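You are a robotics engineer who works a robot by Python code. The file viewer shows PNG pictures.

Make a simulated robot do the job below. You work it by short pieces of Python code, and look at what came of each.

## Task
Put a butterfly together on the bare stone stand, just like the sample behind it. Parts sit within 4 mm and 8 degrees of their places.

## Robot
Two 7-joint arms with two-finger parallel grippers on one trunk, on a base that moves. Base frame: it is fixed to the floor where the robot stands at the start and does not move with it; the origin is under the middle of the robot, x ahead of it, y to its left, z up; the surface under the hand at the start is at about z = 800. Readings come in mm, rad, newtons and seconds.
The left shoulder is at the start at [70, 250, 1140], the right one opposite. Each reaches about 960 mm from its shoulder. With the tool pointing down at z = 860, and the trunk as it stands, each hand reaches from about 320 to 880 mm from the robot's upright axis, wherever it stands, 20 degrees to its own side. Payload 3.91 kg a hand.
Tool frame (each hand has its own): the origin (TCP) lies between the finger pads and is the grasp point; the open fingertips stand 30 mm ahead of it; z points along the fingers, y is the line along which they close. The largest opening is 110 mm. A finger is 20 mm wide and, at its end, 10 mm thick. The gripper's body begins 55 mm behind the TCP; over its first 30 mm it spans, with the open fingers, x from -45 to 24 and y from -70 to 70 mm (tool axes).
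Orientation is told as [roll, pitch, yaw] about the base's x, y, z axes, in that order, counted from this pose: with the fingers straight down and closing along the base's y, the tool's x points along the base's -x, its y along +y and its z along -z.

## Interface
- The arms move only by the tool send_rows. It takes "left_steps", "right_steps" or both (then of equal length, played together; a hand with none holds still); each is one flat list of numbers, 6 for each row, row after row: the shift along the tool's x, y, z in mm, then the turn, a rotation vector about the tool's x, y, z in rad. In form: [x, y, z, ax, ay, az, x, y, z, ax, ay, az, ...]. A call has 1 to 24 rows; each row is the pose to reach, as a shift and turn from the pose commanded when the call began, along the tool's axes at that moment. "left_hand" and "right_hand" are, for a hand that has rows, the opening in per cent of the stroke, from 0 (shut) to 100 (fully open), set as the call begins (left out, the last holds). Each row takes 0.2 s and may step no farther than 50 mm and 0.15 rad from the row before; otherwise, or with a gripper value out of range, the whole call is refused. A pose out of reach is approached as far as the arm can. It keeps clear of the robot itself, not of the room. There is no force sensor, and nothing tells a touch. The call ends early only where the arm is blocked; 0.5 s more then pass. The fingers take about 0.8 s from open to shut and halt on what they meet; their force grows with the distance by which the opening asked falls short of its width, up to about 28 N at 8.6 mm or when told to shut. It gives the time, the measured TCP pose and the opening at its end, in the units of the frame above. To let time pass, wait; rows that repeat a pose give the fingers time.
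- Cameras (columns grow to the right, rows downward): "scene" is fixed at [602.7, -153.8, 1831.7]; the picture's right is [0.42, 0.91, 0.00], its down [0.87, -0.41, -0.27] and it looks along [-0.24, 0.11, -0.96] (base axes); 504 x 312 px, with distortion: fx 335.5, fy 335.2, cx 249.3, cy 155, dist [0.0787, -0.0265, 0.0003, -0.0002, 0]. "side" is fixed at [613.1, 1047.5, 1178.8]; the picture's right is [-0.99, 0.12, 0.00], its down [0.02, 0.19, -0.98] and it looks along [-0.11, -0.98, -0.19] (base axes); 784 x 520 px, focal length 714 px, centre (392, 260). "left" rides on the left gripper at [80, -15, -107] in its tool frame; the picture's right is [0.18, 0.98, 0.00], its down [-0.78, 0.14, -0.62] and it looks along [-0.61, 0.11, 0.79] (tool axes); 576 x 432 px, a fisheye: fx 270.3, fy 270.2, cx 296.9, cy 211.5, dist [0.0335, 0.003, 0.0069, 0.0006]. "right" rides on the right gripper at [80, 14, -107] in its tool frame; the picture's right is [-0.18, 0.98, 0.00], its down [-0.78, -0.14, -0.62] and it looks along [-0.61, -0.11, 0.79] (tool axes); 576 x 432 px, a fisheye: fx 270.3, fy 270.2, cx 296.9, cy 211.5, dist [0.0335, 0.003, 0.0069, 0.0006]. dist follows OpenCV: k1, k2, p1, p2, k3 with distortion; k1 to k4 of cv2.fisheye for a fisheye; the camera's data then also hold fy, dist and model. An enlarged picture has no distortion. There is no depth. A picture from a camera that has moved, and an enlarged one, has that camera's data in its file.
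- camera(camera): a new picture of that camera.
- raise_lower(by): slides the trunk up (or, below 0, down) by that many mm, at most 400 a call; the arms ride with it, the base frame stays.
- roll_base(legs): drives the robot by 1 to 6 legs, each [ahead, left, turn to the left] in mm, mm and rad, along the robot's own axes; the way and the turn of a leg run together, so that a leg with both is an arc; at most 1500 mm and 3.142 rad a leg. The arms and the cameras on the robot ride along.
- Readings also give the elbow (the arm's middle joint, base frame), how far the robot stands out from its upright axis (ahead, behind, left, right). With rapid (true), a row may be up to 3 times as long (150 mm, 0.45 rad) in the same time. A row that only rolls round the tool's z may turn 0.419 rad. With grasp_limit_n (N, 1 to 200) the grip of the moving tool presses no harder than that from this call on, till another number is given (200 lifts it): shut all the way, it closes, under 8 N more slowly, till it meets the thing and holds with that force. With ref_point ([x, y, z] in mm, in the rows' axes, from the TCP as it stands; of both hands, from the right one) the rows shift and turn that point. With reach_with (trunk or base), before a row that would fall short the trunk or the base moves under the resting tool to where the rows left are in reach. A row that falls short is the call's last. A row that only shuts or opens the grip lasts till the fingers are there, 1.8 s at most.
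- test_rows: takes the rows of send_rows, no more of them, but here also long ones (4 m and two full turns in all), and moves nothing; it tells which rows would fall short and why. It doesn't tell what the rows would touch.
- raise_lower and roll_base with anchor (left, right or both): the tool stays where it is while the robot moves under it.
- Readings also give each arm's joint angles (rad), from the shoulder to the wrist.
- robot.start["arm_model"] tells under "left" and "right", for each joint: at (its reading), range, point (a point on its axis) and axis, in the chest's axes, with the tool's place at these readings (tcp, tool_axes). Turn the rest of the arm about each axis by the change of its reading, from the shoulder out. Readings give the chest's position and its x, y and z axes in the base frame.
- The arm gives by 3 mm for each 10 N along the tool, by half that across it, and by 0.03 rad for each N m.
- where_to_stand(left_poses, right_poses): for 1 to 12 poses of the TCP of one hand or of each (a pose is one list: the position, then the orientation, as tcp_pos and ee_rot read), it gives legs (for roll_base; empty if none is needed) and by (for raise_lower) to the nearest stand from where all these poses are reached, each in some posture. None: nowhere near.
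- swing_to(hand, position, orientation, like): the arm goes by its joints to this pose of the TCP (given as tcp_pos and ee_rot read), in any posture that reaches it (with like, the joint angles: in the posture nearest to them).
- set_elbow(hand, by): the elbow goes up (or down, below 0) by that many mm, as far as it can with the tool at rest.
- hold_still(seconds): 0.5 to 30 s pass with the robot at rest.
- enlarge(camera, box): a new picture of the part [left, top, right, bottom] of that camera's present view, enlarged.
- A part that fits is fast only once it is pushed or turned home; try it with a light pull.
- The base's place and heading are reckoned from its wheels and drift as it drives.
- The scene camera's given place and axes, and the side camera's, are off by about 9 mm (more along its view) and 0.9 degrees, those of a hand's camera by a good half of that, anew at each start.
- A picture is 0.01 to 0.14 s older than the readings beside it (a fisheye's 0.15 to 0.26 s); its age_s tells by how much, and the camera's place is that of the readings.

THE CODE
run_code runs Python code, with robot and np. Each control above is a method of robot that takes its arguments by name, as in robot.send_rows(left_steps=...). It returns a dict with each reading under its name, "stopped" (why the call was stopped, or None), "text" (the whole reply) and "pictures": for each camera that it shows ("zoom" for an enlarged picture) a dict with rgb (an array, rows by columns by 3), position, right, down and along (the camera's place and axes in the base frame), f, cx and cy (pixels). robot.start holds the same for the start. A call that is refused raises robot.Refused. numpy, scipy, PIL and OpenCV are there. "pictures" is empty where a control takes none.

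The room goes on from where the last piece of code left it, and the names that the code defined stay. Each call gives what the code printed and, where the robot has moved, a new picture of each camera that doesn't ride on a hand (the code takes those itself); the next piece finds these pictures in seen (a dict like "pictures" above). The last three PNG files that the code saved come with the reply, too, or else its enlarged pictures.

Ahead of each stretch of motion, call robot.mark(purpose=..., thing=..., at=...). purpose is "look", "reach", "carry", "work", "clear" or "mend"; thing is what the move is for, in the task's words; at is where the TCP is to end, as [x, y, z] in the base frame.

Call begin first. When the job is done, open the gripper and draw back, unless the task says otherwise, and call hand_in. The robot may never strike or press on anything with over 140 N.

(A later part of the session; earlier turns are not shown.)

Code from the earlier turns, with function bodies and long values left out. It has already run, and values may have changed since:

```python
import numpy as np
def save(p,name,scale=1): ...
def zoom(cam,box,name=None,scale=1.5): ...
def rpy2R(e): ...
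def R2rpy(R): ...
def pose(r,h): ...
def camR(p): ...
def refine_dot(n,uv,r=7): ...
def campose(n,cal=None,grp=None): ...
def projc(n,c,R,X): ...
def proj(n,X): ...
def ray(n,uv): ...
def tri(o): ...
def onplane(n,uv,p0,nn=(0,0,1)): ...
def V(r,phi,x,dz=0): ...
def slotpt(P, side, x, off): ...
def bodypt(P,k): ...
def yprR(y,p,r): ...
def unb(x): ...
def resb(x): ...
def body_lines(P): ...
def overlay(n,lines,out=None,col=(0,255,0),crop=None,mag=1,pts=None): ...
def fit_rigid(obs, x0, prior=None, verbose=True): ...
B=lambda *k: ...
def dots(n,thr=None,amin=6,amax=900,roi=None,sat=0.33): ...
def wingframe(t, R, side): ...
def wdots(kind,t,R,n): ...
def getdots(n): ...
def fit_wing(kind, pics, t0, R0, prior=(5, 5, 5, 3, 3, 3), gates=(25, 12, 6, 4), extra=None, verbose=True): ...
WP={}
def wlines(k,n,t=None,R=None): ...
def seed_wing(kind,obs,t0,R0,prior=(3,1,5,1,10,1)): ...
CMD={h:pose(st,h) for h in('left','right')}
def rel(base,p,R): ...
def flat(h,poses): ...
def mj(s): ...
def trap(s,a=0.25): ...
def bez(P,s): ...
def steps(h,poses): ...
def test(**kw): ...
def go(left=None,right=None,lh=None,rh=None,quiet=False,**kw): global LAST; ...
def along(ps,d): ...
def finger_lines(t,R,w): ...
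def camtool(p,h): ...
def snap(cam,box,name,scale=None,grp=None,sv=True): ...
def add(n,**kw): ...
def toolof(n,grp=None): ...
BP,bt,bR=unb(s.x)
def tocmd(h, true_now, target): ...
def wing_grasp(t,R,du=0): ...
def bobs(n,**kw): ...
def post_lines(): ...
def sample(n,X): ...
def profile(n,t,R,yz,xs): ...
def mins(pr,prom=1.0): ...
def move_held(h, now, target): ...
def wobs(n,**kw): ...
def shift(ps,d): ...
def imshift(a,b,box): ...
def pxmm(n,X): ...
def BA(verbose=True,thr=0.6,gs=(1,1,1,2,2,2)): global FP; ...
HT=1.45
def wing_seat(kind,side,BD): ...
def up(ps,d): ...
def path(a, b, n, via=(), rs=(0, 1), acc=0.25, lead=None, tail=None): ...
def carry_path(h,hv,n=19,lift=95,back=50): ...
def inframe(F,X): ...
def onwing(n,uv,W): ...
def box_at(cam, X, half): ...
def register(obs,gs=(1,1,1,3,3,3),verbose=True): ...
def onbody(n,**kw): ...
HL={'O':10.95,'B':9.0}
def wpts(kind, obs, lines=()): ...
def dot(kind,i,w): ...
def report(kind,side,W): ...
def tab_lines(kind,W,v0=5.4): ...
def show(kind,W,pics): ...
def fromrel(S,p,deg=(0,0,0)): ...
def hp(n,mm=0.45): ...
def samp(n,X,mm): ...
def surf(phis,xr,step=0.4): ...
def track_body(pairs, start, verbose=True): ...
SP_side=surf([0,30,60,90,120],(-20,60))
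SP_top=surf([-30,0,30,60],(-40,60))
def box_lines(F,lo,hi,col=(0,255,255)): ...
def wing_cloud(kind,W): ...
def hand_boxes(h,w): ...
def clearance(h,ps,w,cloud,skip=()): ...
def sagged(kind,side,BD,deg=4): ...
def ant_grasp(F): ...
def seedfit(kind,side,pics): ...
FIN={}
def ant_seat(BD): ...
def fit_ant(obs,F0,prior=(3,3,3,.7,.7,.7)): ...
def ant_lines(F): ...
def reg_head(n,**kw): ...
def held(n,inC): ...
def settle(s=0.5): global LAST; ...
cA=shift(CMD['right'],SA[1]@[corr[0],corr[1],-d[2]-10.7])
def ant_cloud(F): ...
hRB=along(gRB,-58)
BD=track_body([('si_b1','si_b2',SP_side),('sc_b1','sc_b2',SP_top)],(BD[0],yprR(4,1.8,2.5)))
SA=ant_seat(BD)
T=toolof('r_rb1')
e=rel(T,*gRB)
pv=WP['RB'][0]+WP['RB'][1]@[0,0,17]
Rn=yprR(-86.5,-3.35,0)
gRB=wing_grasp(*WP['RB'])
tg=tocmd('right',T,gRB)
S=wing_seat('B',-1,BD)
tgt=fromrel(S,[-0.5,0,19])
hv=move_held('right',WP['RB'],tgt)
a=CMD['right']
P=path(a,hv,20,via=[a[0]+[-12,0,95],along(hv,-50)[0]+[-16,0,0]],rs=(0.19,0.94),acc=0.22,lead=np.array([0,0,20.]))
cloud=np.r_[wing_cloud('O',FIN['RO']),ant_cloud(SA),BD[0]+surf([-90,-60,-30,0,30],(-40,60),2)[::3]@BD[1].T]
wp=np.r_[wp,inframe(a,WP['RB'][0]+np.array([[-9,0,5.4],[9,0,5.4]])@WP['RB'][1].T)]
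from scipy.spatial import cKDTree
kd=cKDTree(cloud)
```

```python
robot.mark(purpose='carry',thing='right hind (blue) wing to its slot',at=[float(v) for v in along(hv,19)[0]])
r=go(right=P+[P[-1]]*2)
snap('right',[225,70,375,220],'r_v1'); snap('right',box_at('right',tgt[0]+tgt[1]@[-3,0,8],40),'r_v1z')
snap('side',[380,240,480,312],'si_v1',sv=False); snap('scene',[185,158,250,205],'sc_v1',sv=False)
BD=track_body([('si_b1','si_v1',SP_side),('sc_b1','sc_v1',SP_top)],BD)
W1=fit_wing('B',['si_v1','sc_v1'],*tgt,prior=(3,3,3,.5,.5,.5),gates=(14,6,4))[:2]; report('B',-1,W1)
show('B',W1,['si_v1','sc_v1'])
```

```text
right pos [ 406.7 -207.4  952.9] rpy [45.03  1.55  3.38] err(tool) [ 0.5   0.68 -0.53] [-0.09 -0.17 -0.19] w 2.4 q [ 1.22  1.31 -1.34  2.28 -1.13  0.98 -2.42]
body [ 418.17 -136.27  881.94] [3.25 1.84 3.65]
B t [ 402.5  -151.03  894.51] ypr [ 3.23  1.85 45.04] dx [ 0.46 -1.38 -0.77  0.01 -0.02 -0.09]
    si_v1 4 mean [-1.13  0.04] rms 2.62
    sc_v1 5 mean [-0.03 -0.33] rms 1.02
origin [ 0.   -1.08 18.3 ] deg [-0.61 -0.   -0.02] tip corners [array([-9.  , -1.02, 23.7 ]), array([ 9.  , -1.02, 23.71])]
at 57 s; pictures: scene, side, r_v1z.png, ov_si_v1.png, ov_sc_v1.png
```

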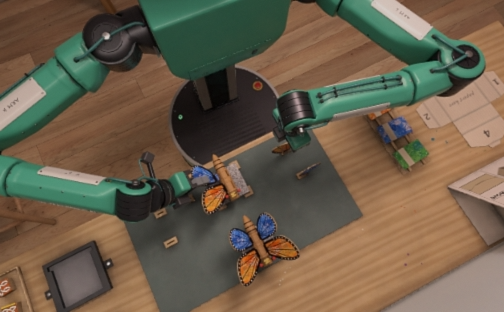

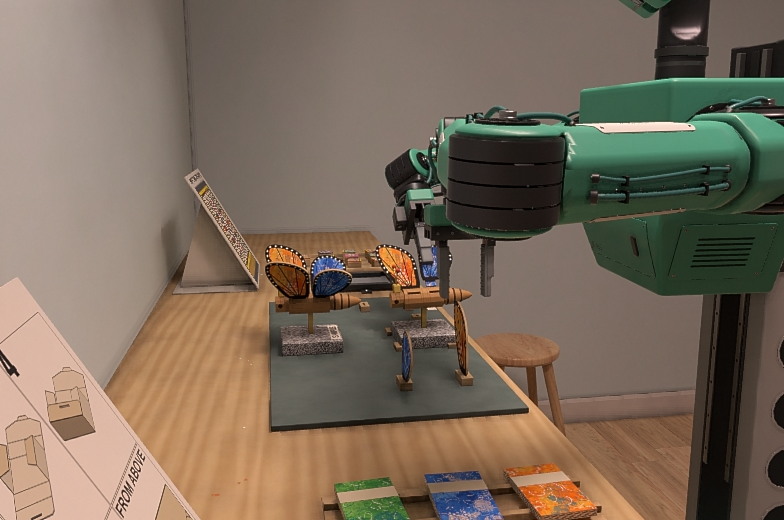

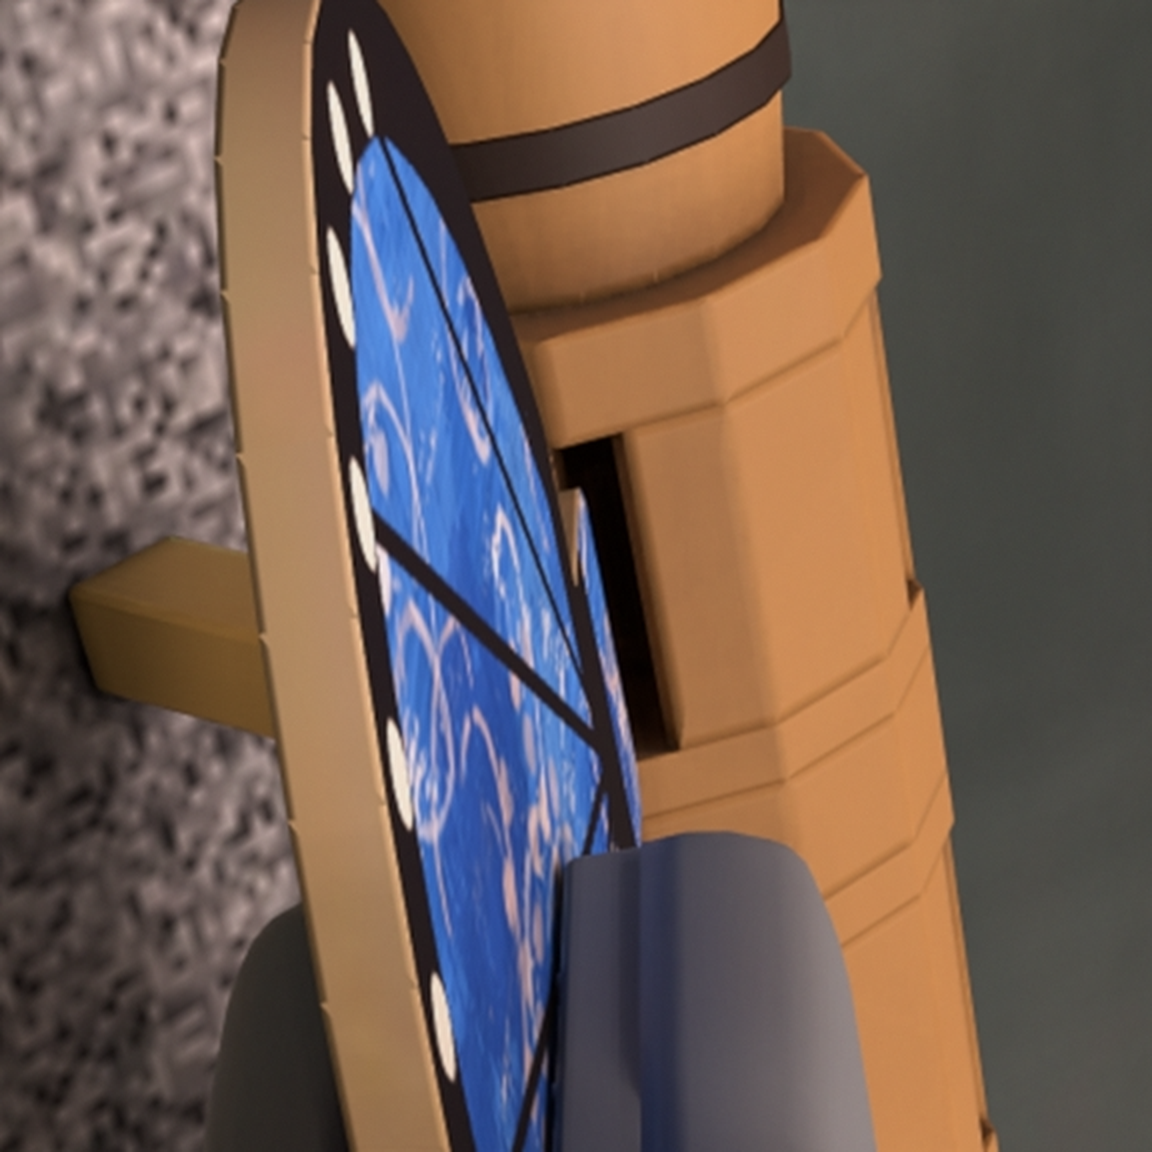

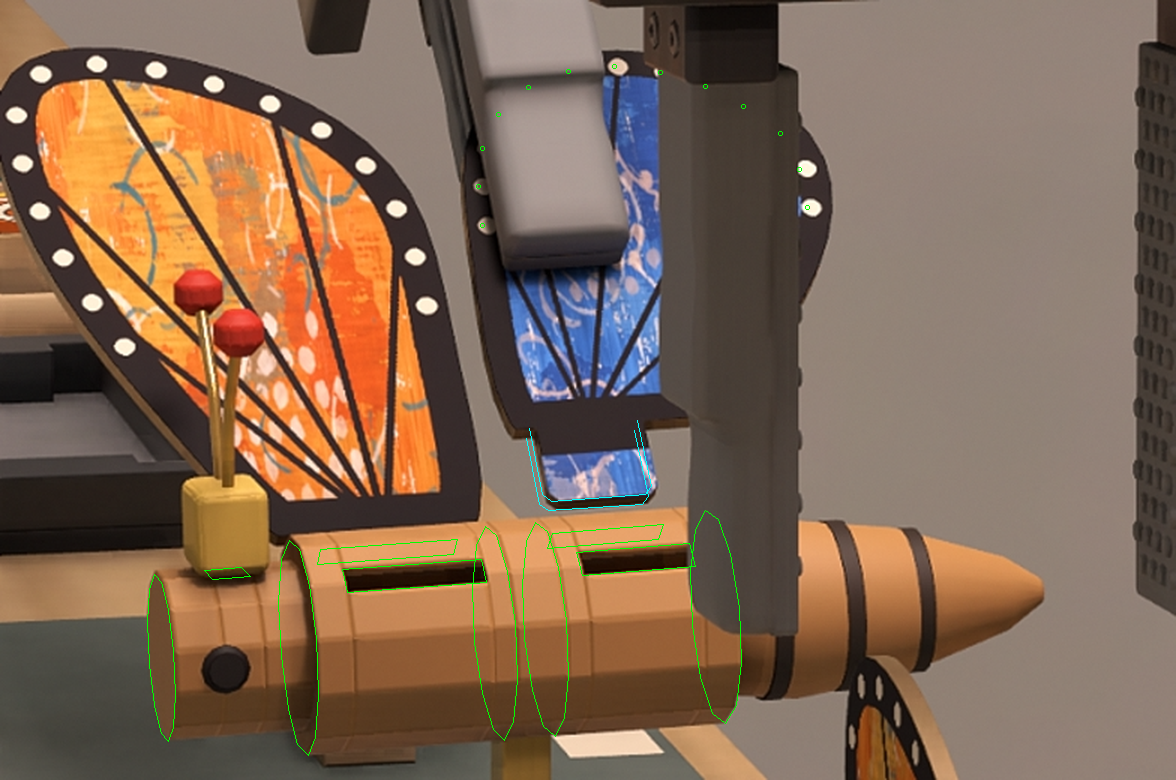

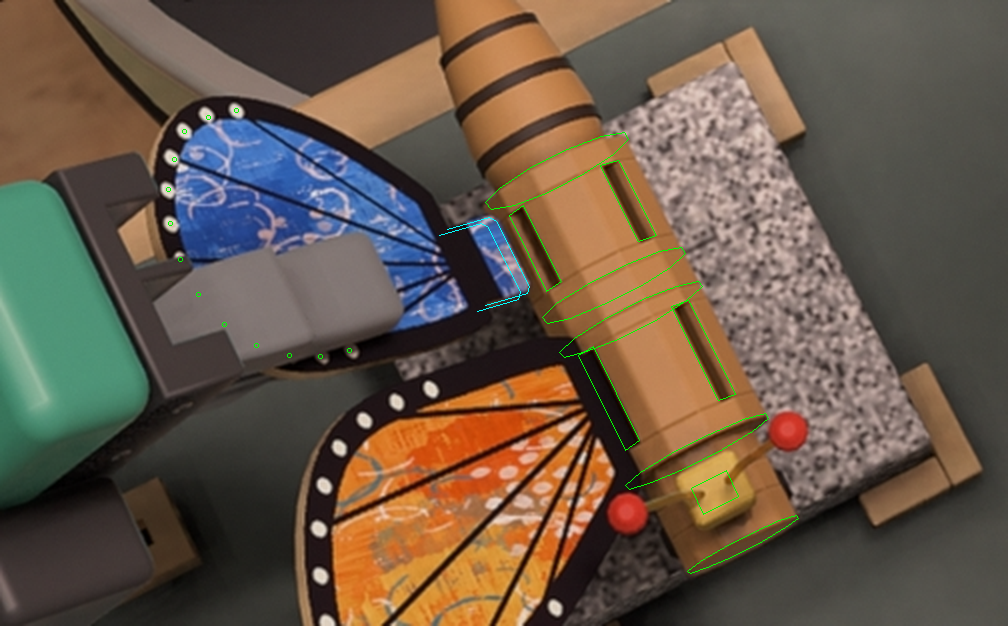

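```python
register(onbody('r_v1z',RH3=(626,433),RH2=(684,748),T_h0_m15=(724,404),T_xt0_m15=(701,297),T_h0_15=(841,342),T_h1_m15=(777,723),T_p0_m15=(789,777),T_h1_15=(885,660),T_p0_15=(893,714),T_xt0_45=(866,177),T_p1_15=(911,838),T_f0_15=(918,897)),gs=(1.5,1.5,1.5,2,2,2))
h=HL['B']
dz=[(361,82),(341,137),(341,286),(363,513),(399,774),(443,1026)]
ex=wpts('B',[('r_v1z',(-h,HT,6.8),(582,487)),('r_v1z',(-h,HT,12.8),(579,541)),('r_v1z',(-h,HT,19.5),(576,587)),('si_v1',(h,HT,12.8),(541,454)),('si_v1',(-h,HT,12.8),(650,448))],
 [('r_v1z',(-h,HT,5.4),(h,HT,5.4),(634,760)),('r_v1z',(-h,HT,5.4),(h,HT,5.4),(607,600))]+[])
W1=fit_wing('B',['si_v1','sc_v1'],*W1,prior=(3,3,3,.3,.3,.3),gates=(7,),extra=ex)[:2]
print(ex(*W1).round(1)); report('B',-1,W1)
print([ (proj('r_v1z',W1[0]+W1[1]@dot('B',i,HT))[0]-q).round(0) for i,q in enumerate(dz)])
show('B',W1,['r_v1z','si_v1'])
```

```text
reg [-1.57 -0.96 -0.93  0.83  1.22 -0.96] [(-3.0, -2.0), (-4.0, -3.0), (-1.0, 3.0), (4.0, -0.0), (1.0, 4.0), (-3.0, -2.0), (-5.0, 2.0), (1.0, -3.0), (1.0, 1.0), (5.0, -0.0), (1.0, 3.0), (1.0, -2.0)]
B t [ 401.72 -150.93  894.37] ypr [ 3.72  2.14 44.93] dx [-0.77 -0.02 -0.21 -0.12  0.55  0.14]
    si_v1 4 mean [-0.26  0.21] rms 3.0
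    sc_v1 8 mean [-0.55 -0.97] rms 3.38
[-0.4  2.   0.8 -1.4  2.   4.3 -0.1  9.8 -0.8  7.5  0.9 -1.2]
origin [-0.77 -1.09 18.09] deg [-0.73  0.55  0.12] tip corners [array([-9.72, -1.04, 23.58]), array([ 8.28, -1.01, 23.41])]
[array([15., 14.]), array([22., 31.]), array([22., 21.]), array([28., 32.]), array([25.,  9.]), array([24., 12.])]
at 57 s; pictures: ov_r_v1z.png, ov_si_v1.png
```

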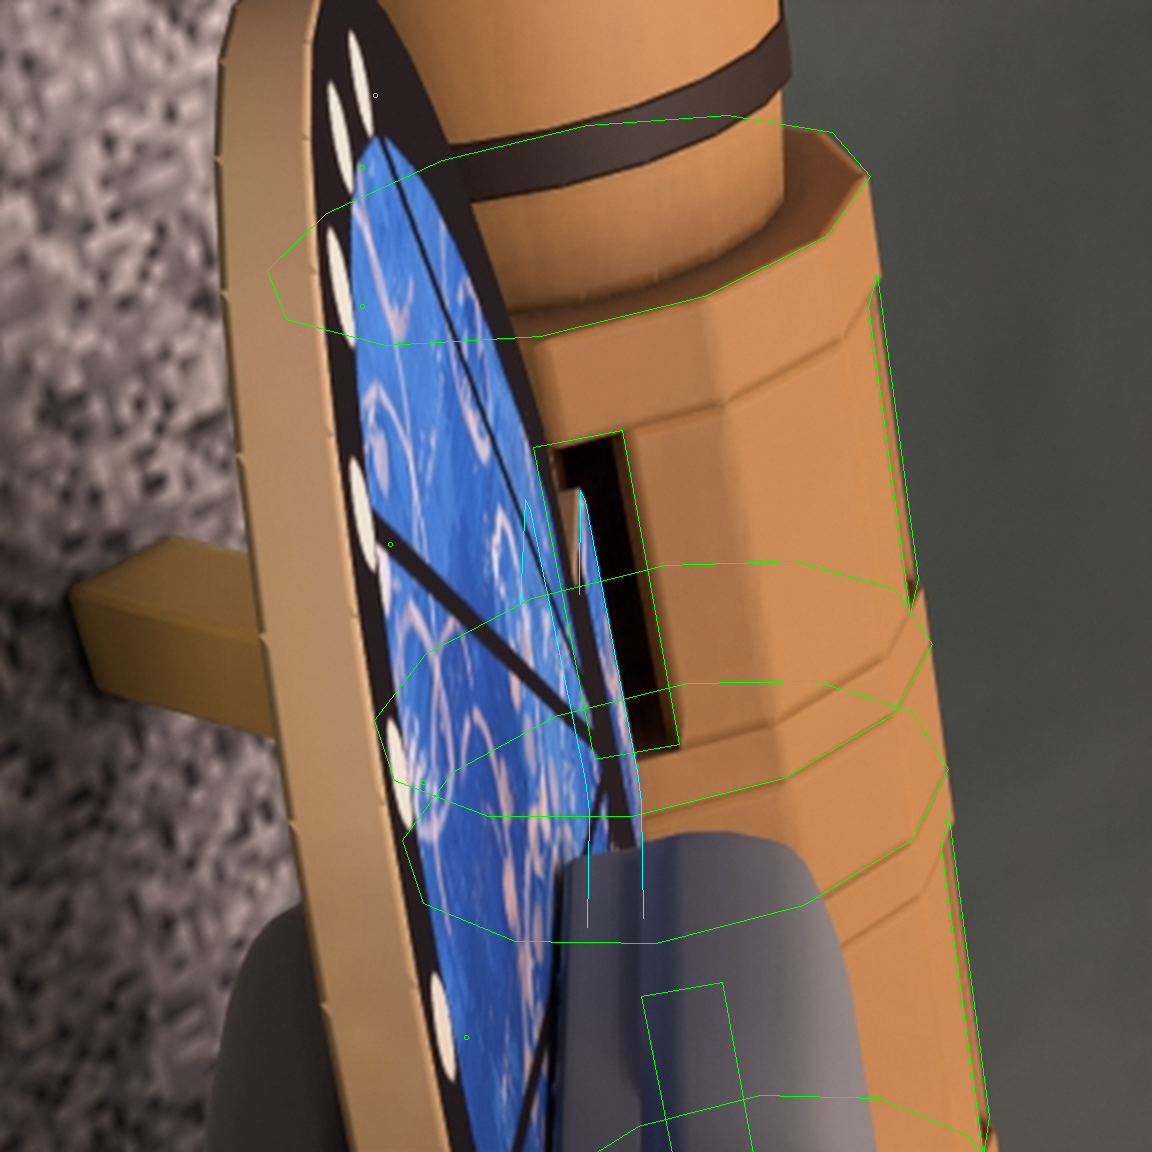

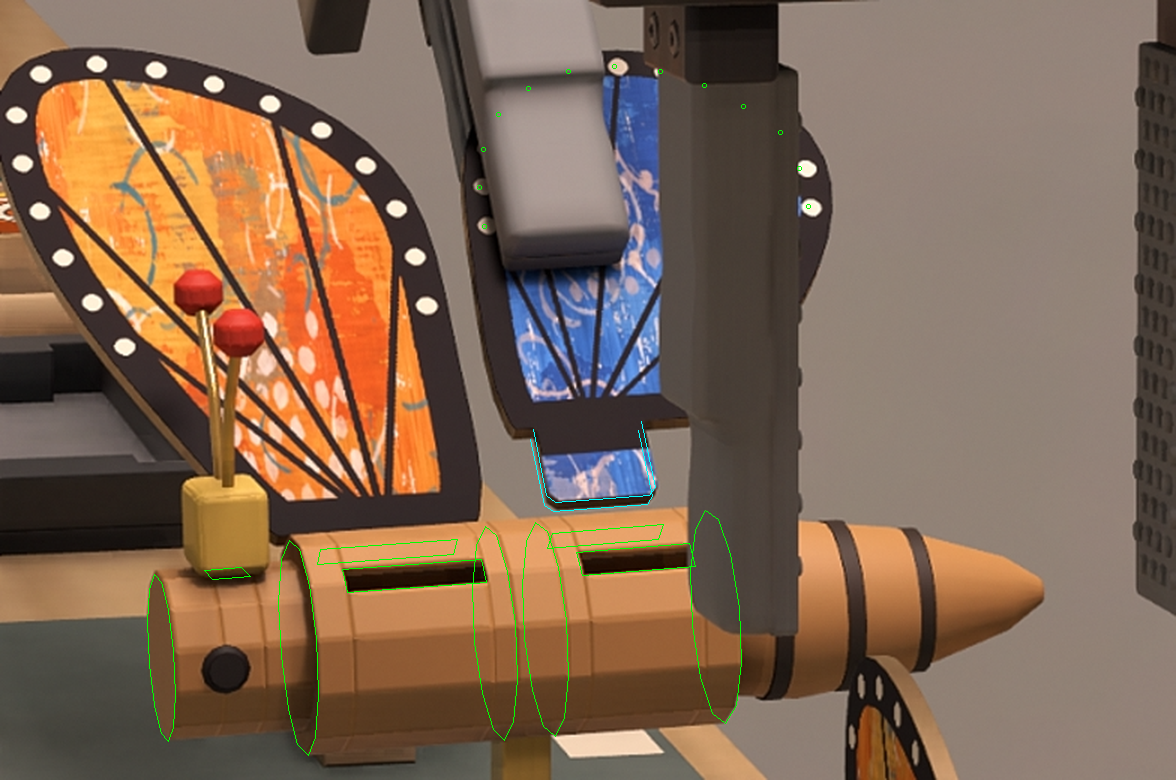

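```python
S=wing_seat('B',-1,BD)
now=fromrel(S,[-0.6,-1.25,18.2],[-0.3,0.2,0.1]); W2=up(S,12.6)
tg=move_held('right',now,W2); P=path(CMD['right'],tg,3)
r=go(right=P+[P[-1]]*2)
snap('right',box_at('right',W2[0]+W2[1]@[-3,0,8],40),'r_v2z'); snap('side',[400,262,460,302],'si_v2',sv=False); snap('scene',[198,162,250,196],'sc_v2',sv=False)
show('B',W2,['si_v2','sc_v2'])
```

```text
right pos [ 406.5 -202.7  948.8] rpy [45.03  1.55  3.38] err(tool) [0.63 0.22 0.11] [ 0.21  0.03 -0.29] w 2.4 q [ 1.22  1.29 -1.35  2.28 -1.15  0.96 -2.4 ]
at 58 s; pictures: scene, side, r_v2z.png, ov_si_v2.png, ov_sc_v2.png
```

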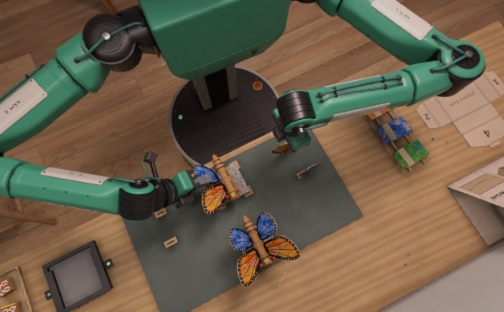

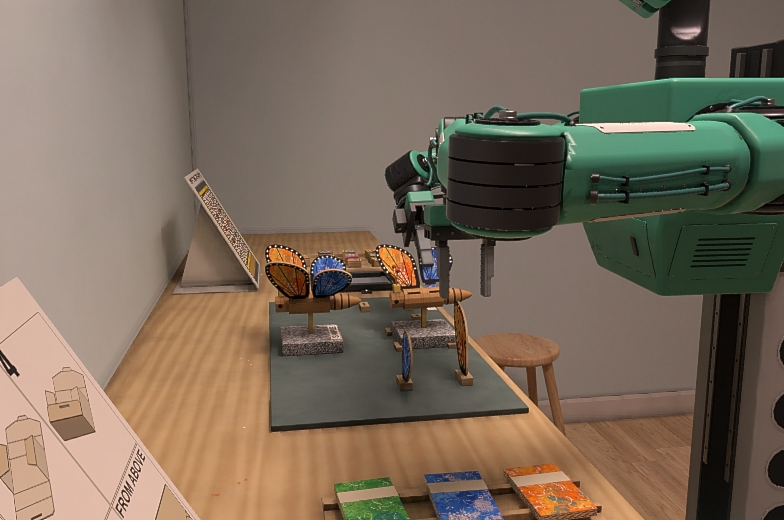

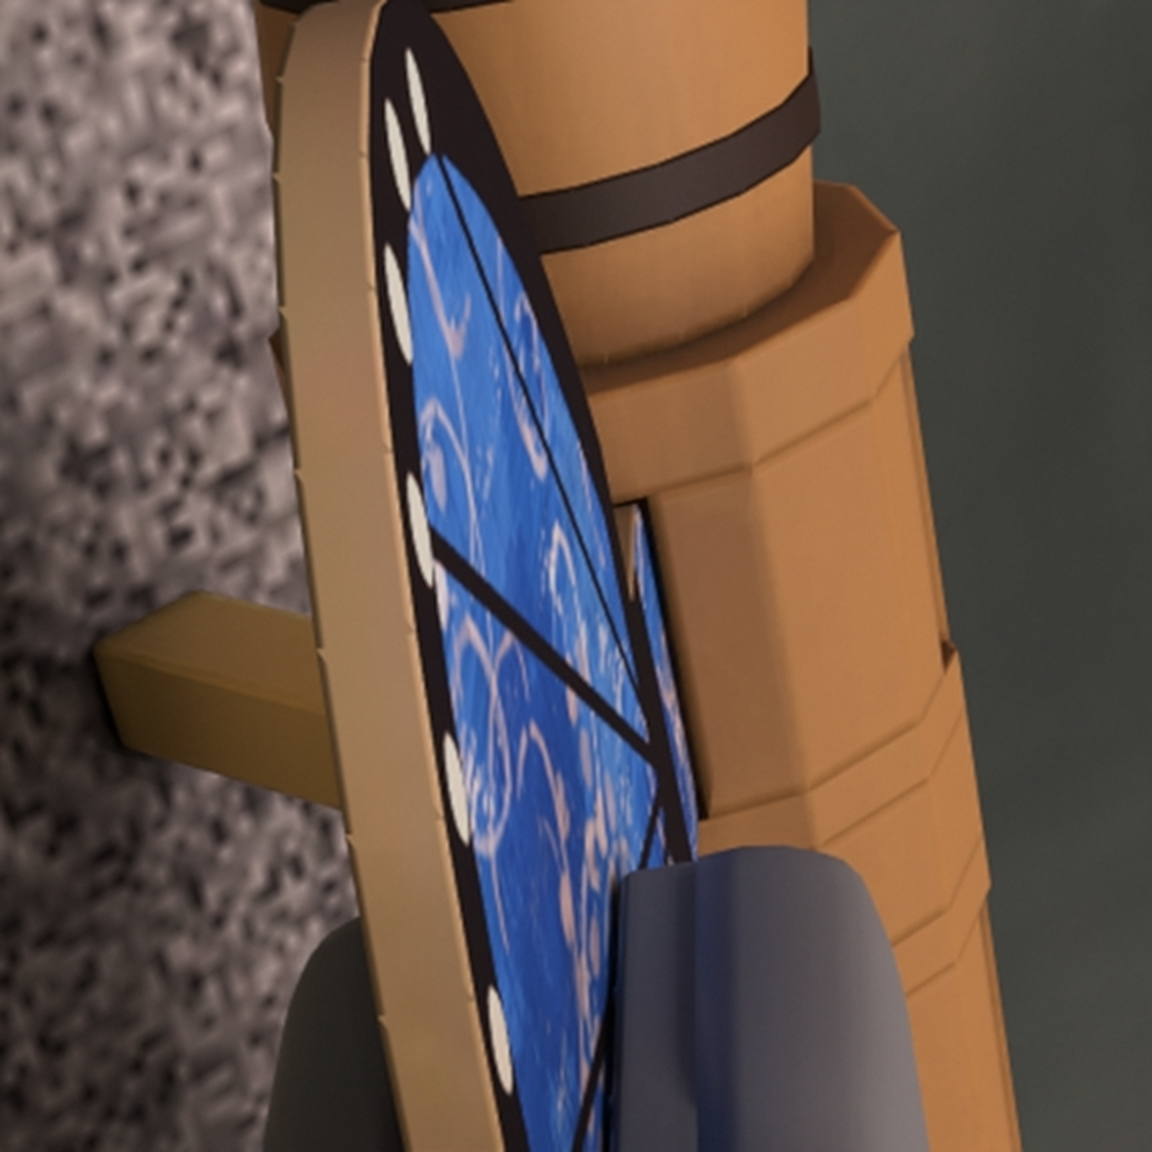

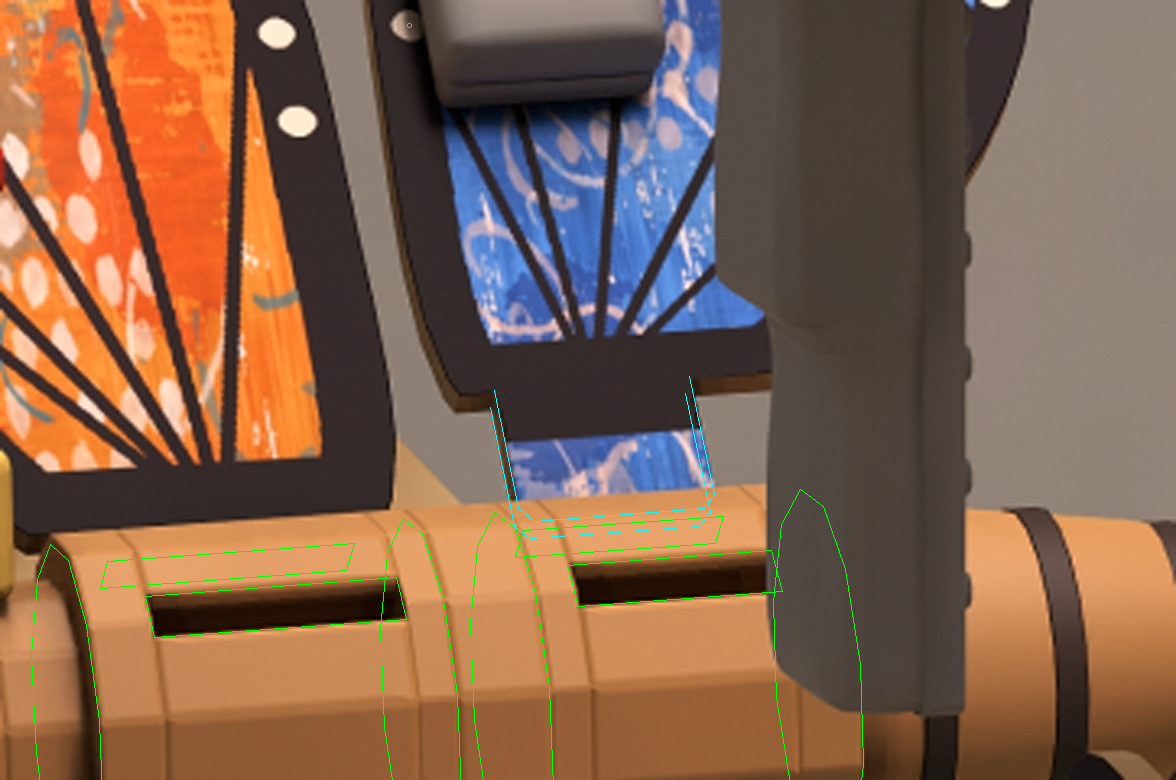

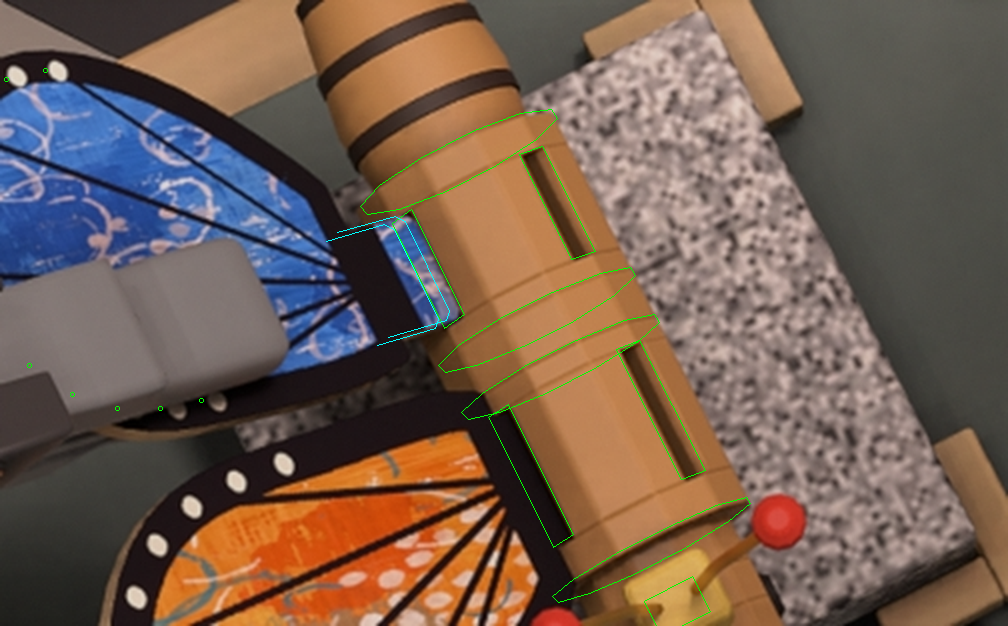

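```python
cW=along(CMD['right'],12.0); cW=shift(cW,-0.15*S[1][:,1])
robot.mark(purpose='work',thing='push the right hind wing into its slot',at=[float(v) for v in cW[0]])
r=go(right=path(CMD['right'],along(cW,-6.5),3))
snap('right',box_at('right',S[0]+S[1]@[-3,0,18],40),'r_v3z'); snap('side',[400,262,460,302],'si_v3',sv=False); snap('scene',[198,162,250,196],'sc_v3',sv=False)
show('B',up(S,6.5),['si_v3','sc_v3'])
print('body',imshift('si_v2','si_v3',(30,540,740,780)),imshift('sc_v2','sc_v3',(480,120,740,480)))
```

```text
right pos [ 406.4 -197.4  946.2] rpy [44.98  1.66  3.38] err(tool) [0.35 2.26 0.2 ] [ 0.27  0.11 -0.21] w 2.4 q [ 1.21  1.29 -1.35  2.28 -1.16  0.96 -2.4 ]
body [1.15 4.91] [ 1.79 -0.83]
at 59 s; pictures: scene, side, r_v3z.png, ov_si_v3.png, ov_sc_v3.png
```

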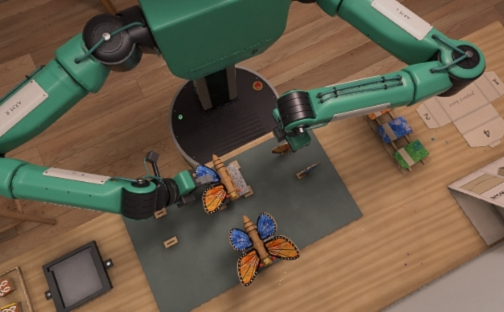

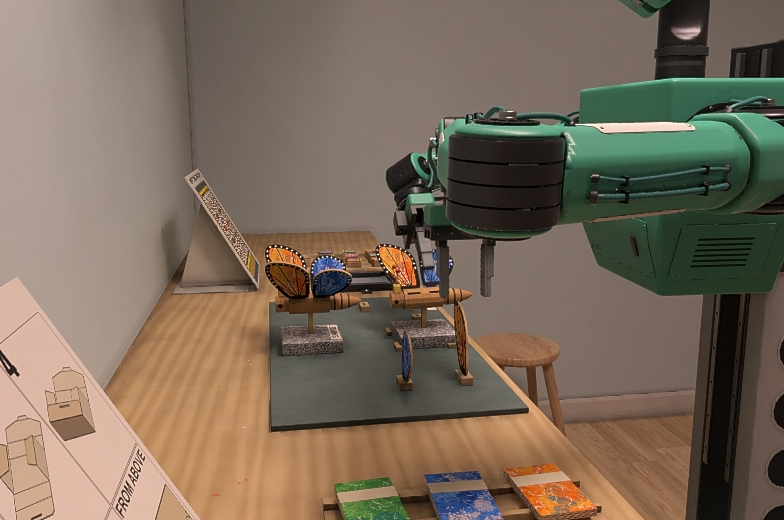

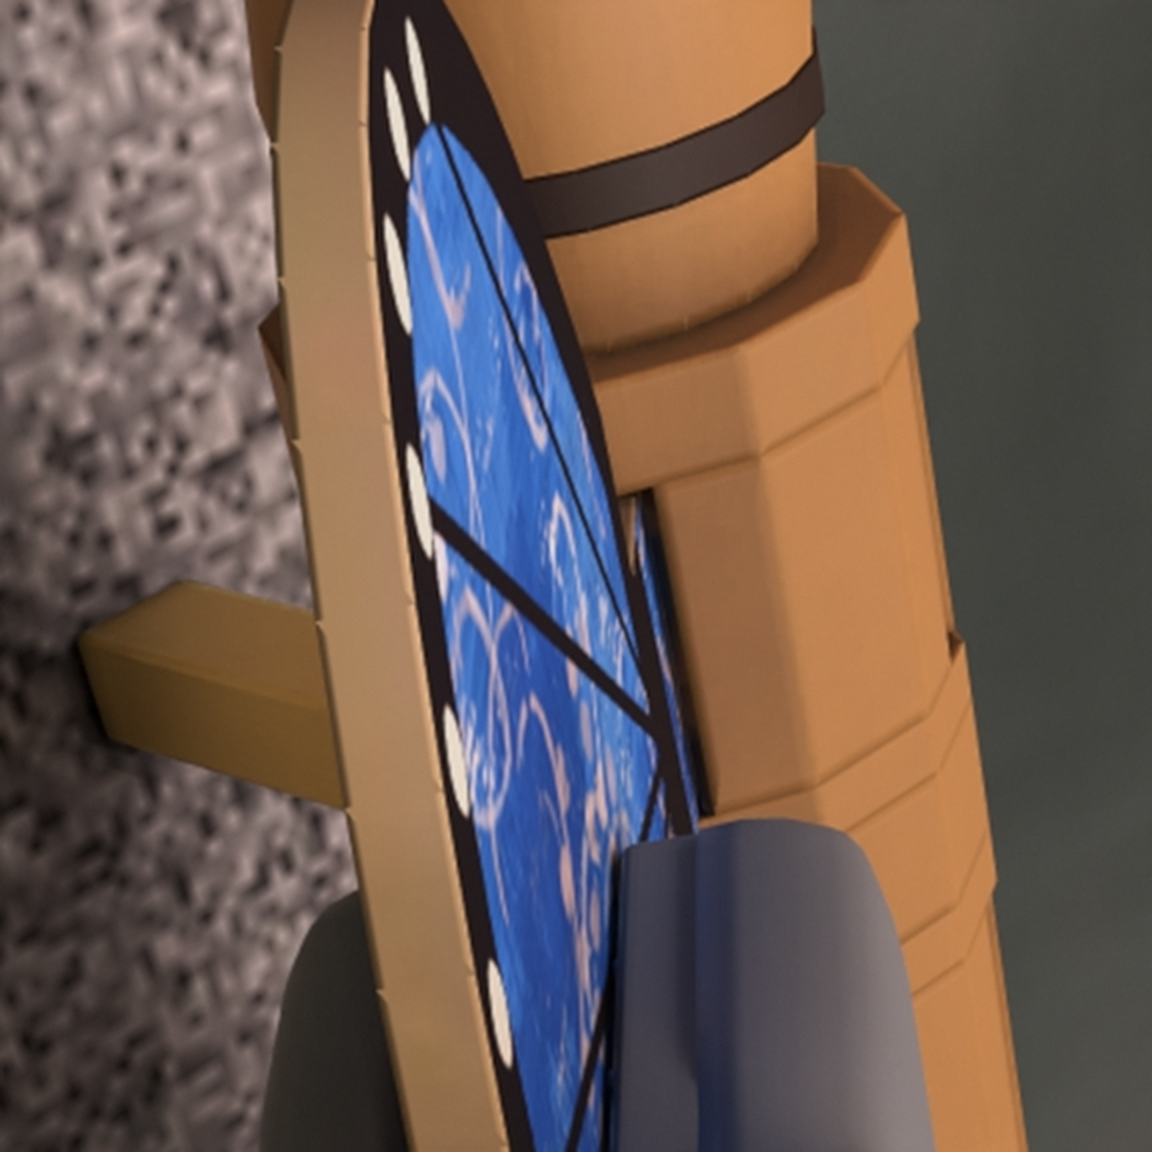

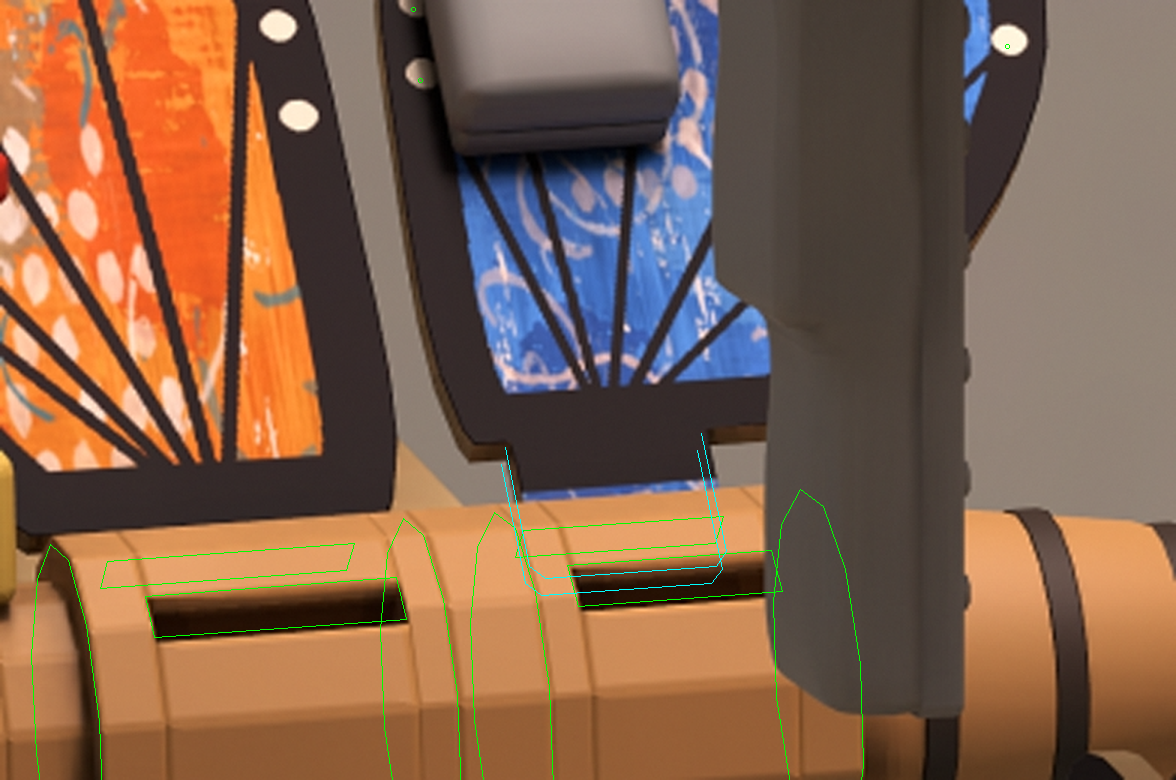

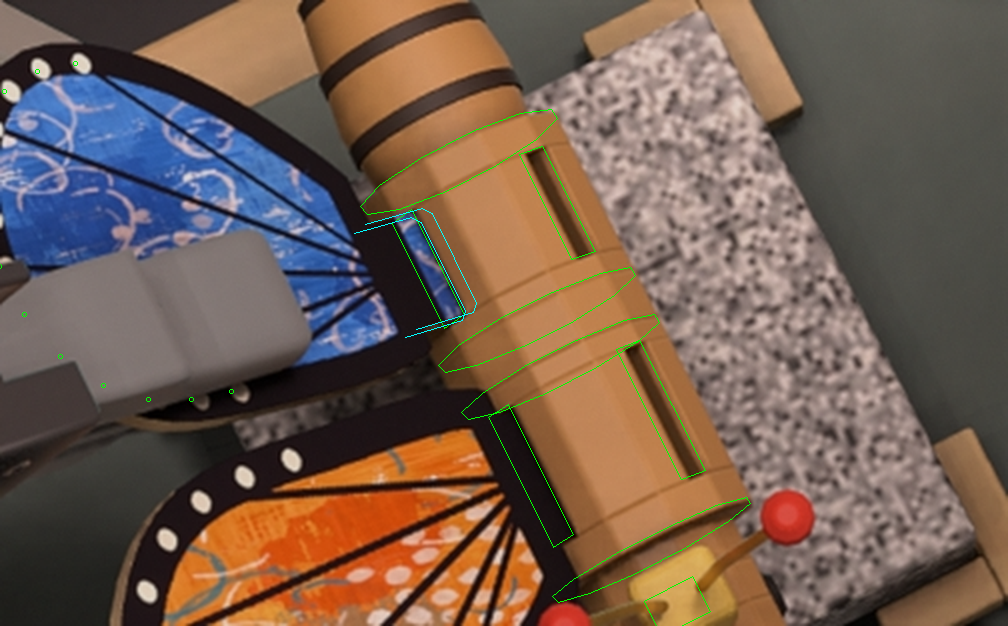

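```python
P=path(CMD['right'],along(cW,3.3),4)
r=go(right=P+[P[-1]])
snap('right',box_at('right',S[0]+S[1]@[-3,0,18],40),'r_v4z'); snap('side',[380,240,480,312],'si_v4',sv=False); snap('scene',[190,158,255,205],'sc_v4',sv=False)
BD=track_body([('si_b1','si_v4',SP_side),('sc_b1','sc_v4',SP_top)],(BD[0],yprR(3.3,0.8,1.5)))
W4=fit_wing('B',['si_v4','sc_v4'],*fromrel(S,[0,0.5,-1],[-0.5,0,0]),prior=(2,2,2,.3,.3,.3),gates=(14,7))[:2]; report('B',-1,W4)
show('B',W4,['si_v4','sc_v4'])
```

```text
right pos [ 406.9 -193.9  941.3] rpy [45.09  1.66  3.44] err(tool) [-0.49  1.24 -3.71] [ 0.15  0.15 -0.25] w 2.4 q [ 1.2   1.27 -1.36  2.28 -1.18  0.94 -2.38]
body [ 418.17 -135.88  881.78] [3.05 1.37 2.33]
B t [ 402.29 -136.68  882.51] ypr [ 3.16  1.66 45.15] dx [ 0.99 -0.12  0.69  0.   -0.19  0.06]
    si_v4 5 mean [-2.45  0.14] rms 3.63
    sc_v4 8 mean [-0.76 -0.7 ] rms 3.18
origin [0.95 0.28 0.22] deg [ 0.82  0.27 -0.13] tip corners [array([-8.02,  0.22,  5.66]), array([9.98, 0.18, 5.57])]
at 60 s; pictures: scene, side, r_v4z.png, ov_si_v4.png, ov_sc_v4.png
```

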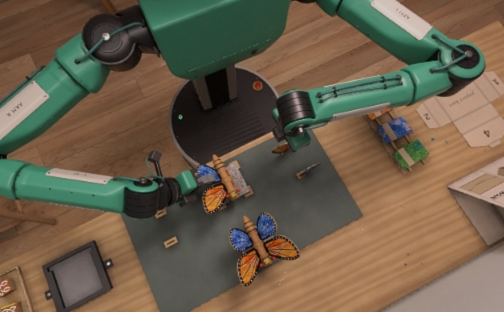

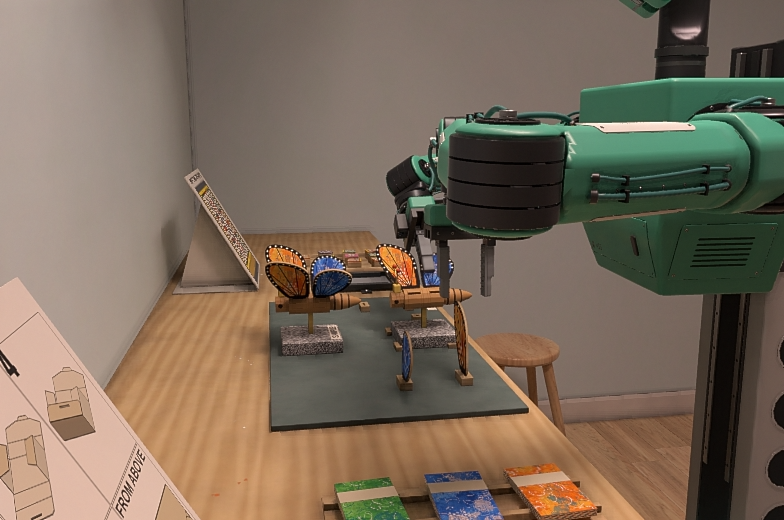

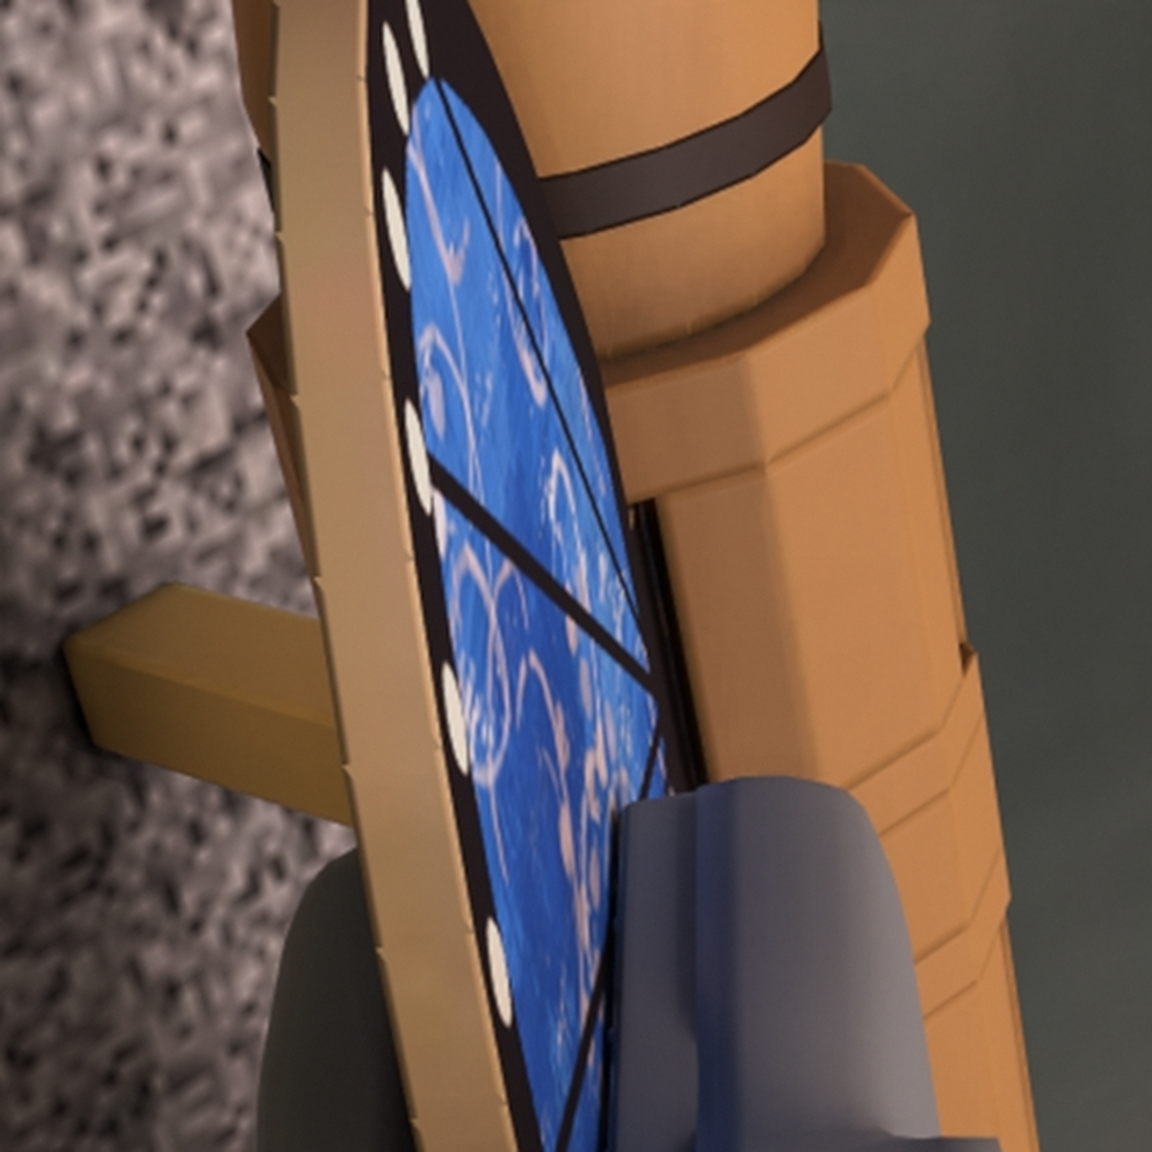

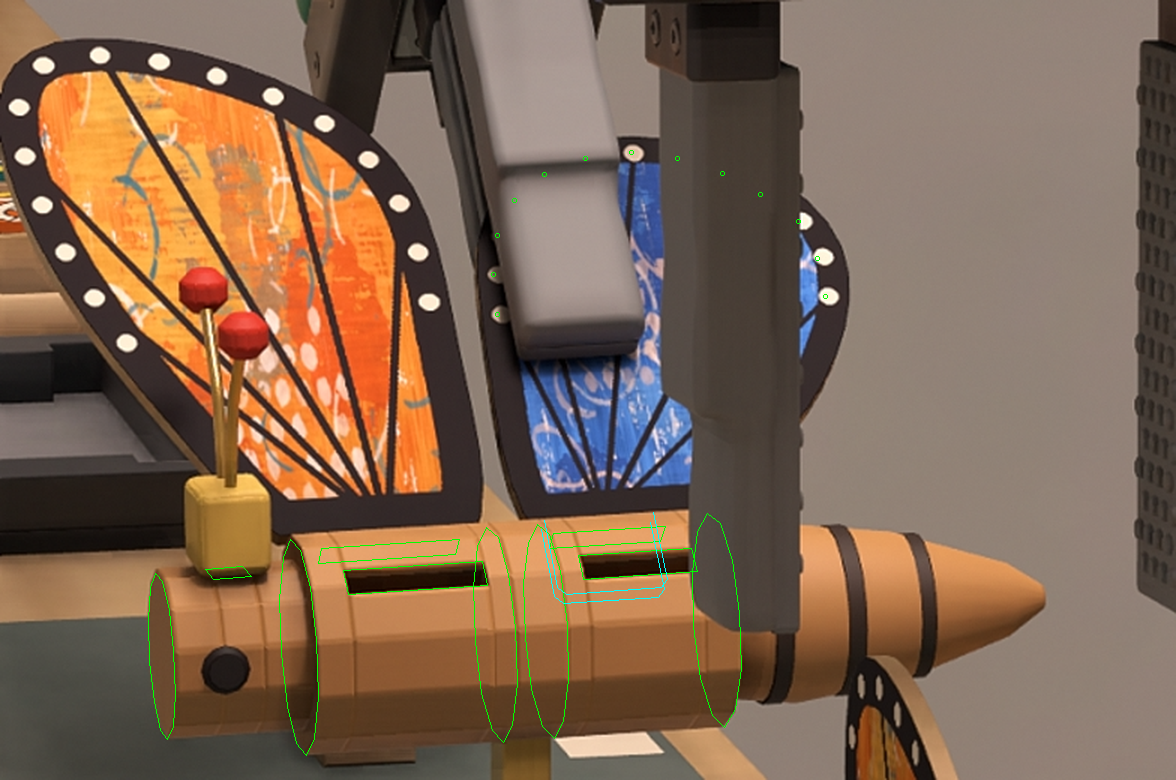

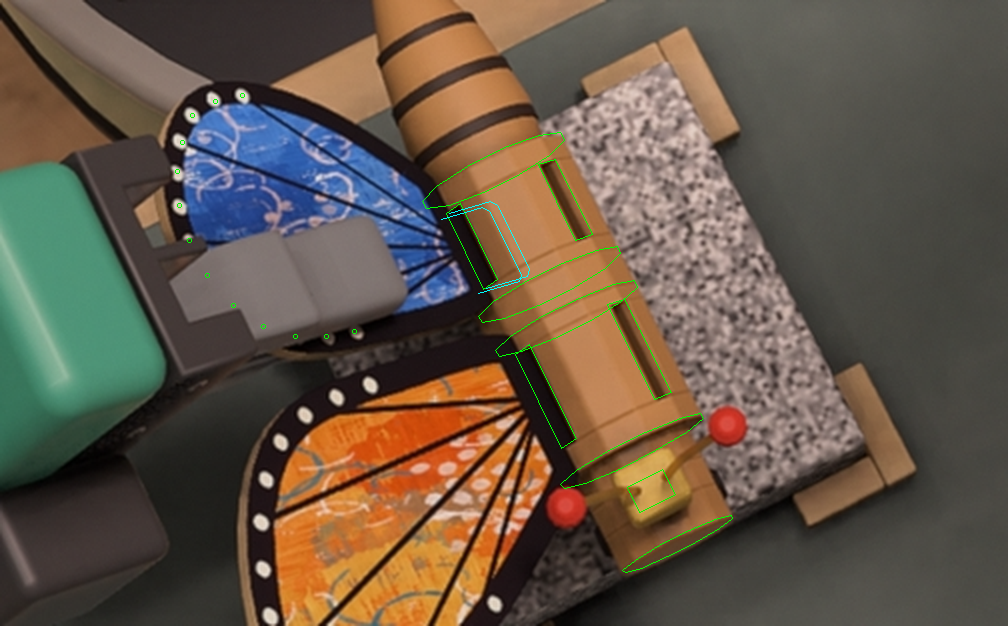

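```python
a=along(cW,0.8); end=along(cW,-135)
P=[along(cW,1.5),a]+path(a,end,8)
robot.mark(purpose='clear',thing='right hind wing',at=[float(v) for v in end[0]])
r=go(right=P+[P[-1]],rh=24)
snap('left',[205,50,405,240],'l_lo1'); snap('side',[365,232,475,318],'si_b3'); snap('scene',[190,155,257,216],'sc_b3')
```

```text
right pos [ 415.7 -290.2 1033.3] rpy [45.26  1.72  3.38] err(tool) [-1.19 -1.45  1.15] [-0.02  0.15 -0.17] w 25.9 q [ 1.3   1.47 -1.19  2.17 -0.87  1.23 -2.57]
at 62 s; pictures: scene, side, l_lo1.png, si_b3.png, sc_b3.png
```

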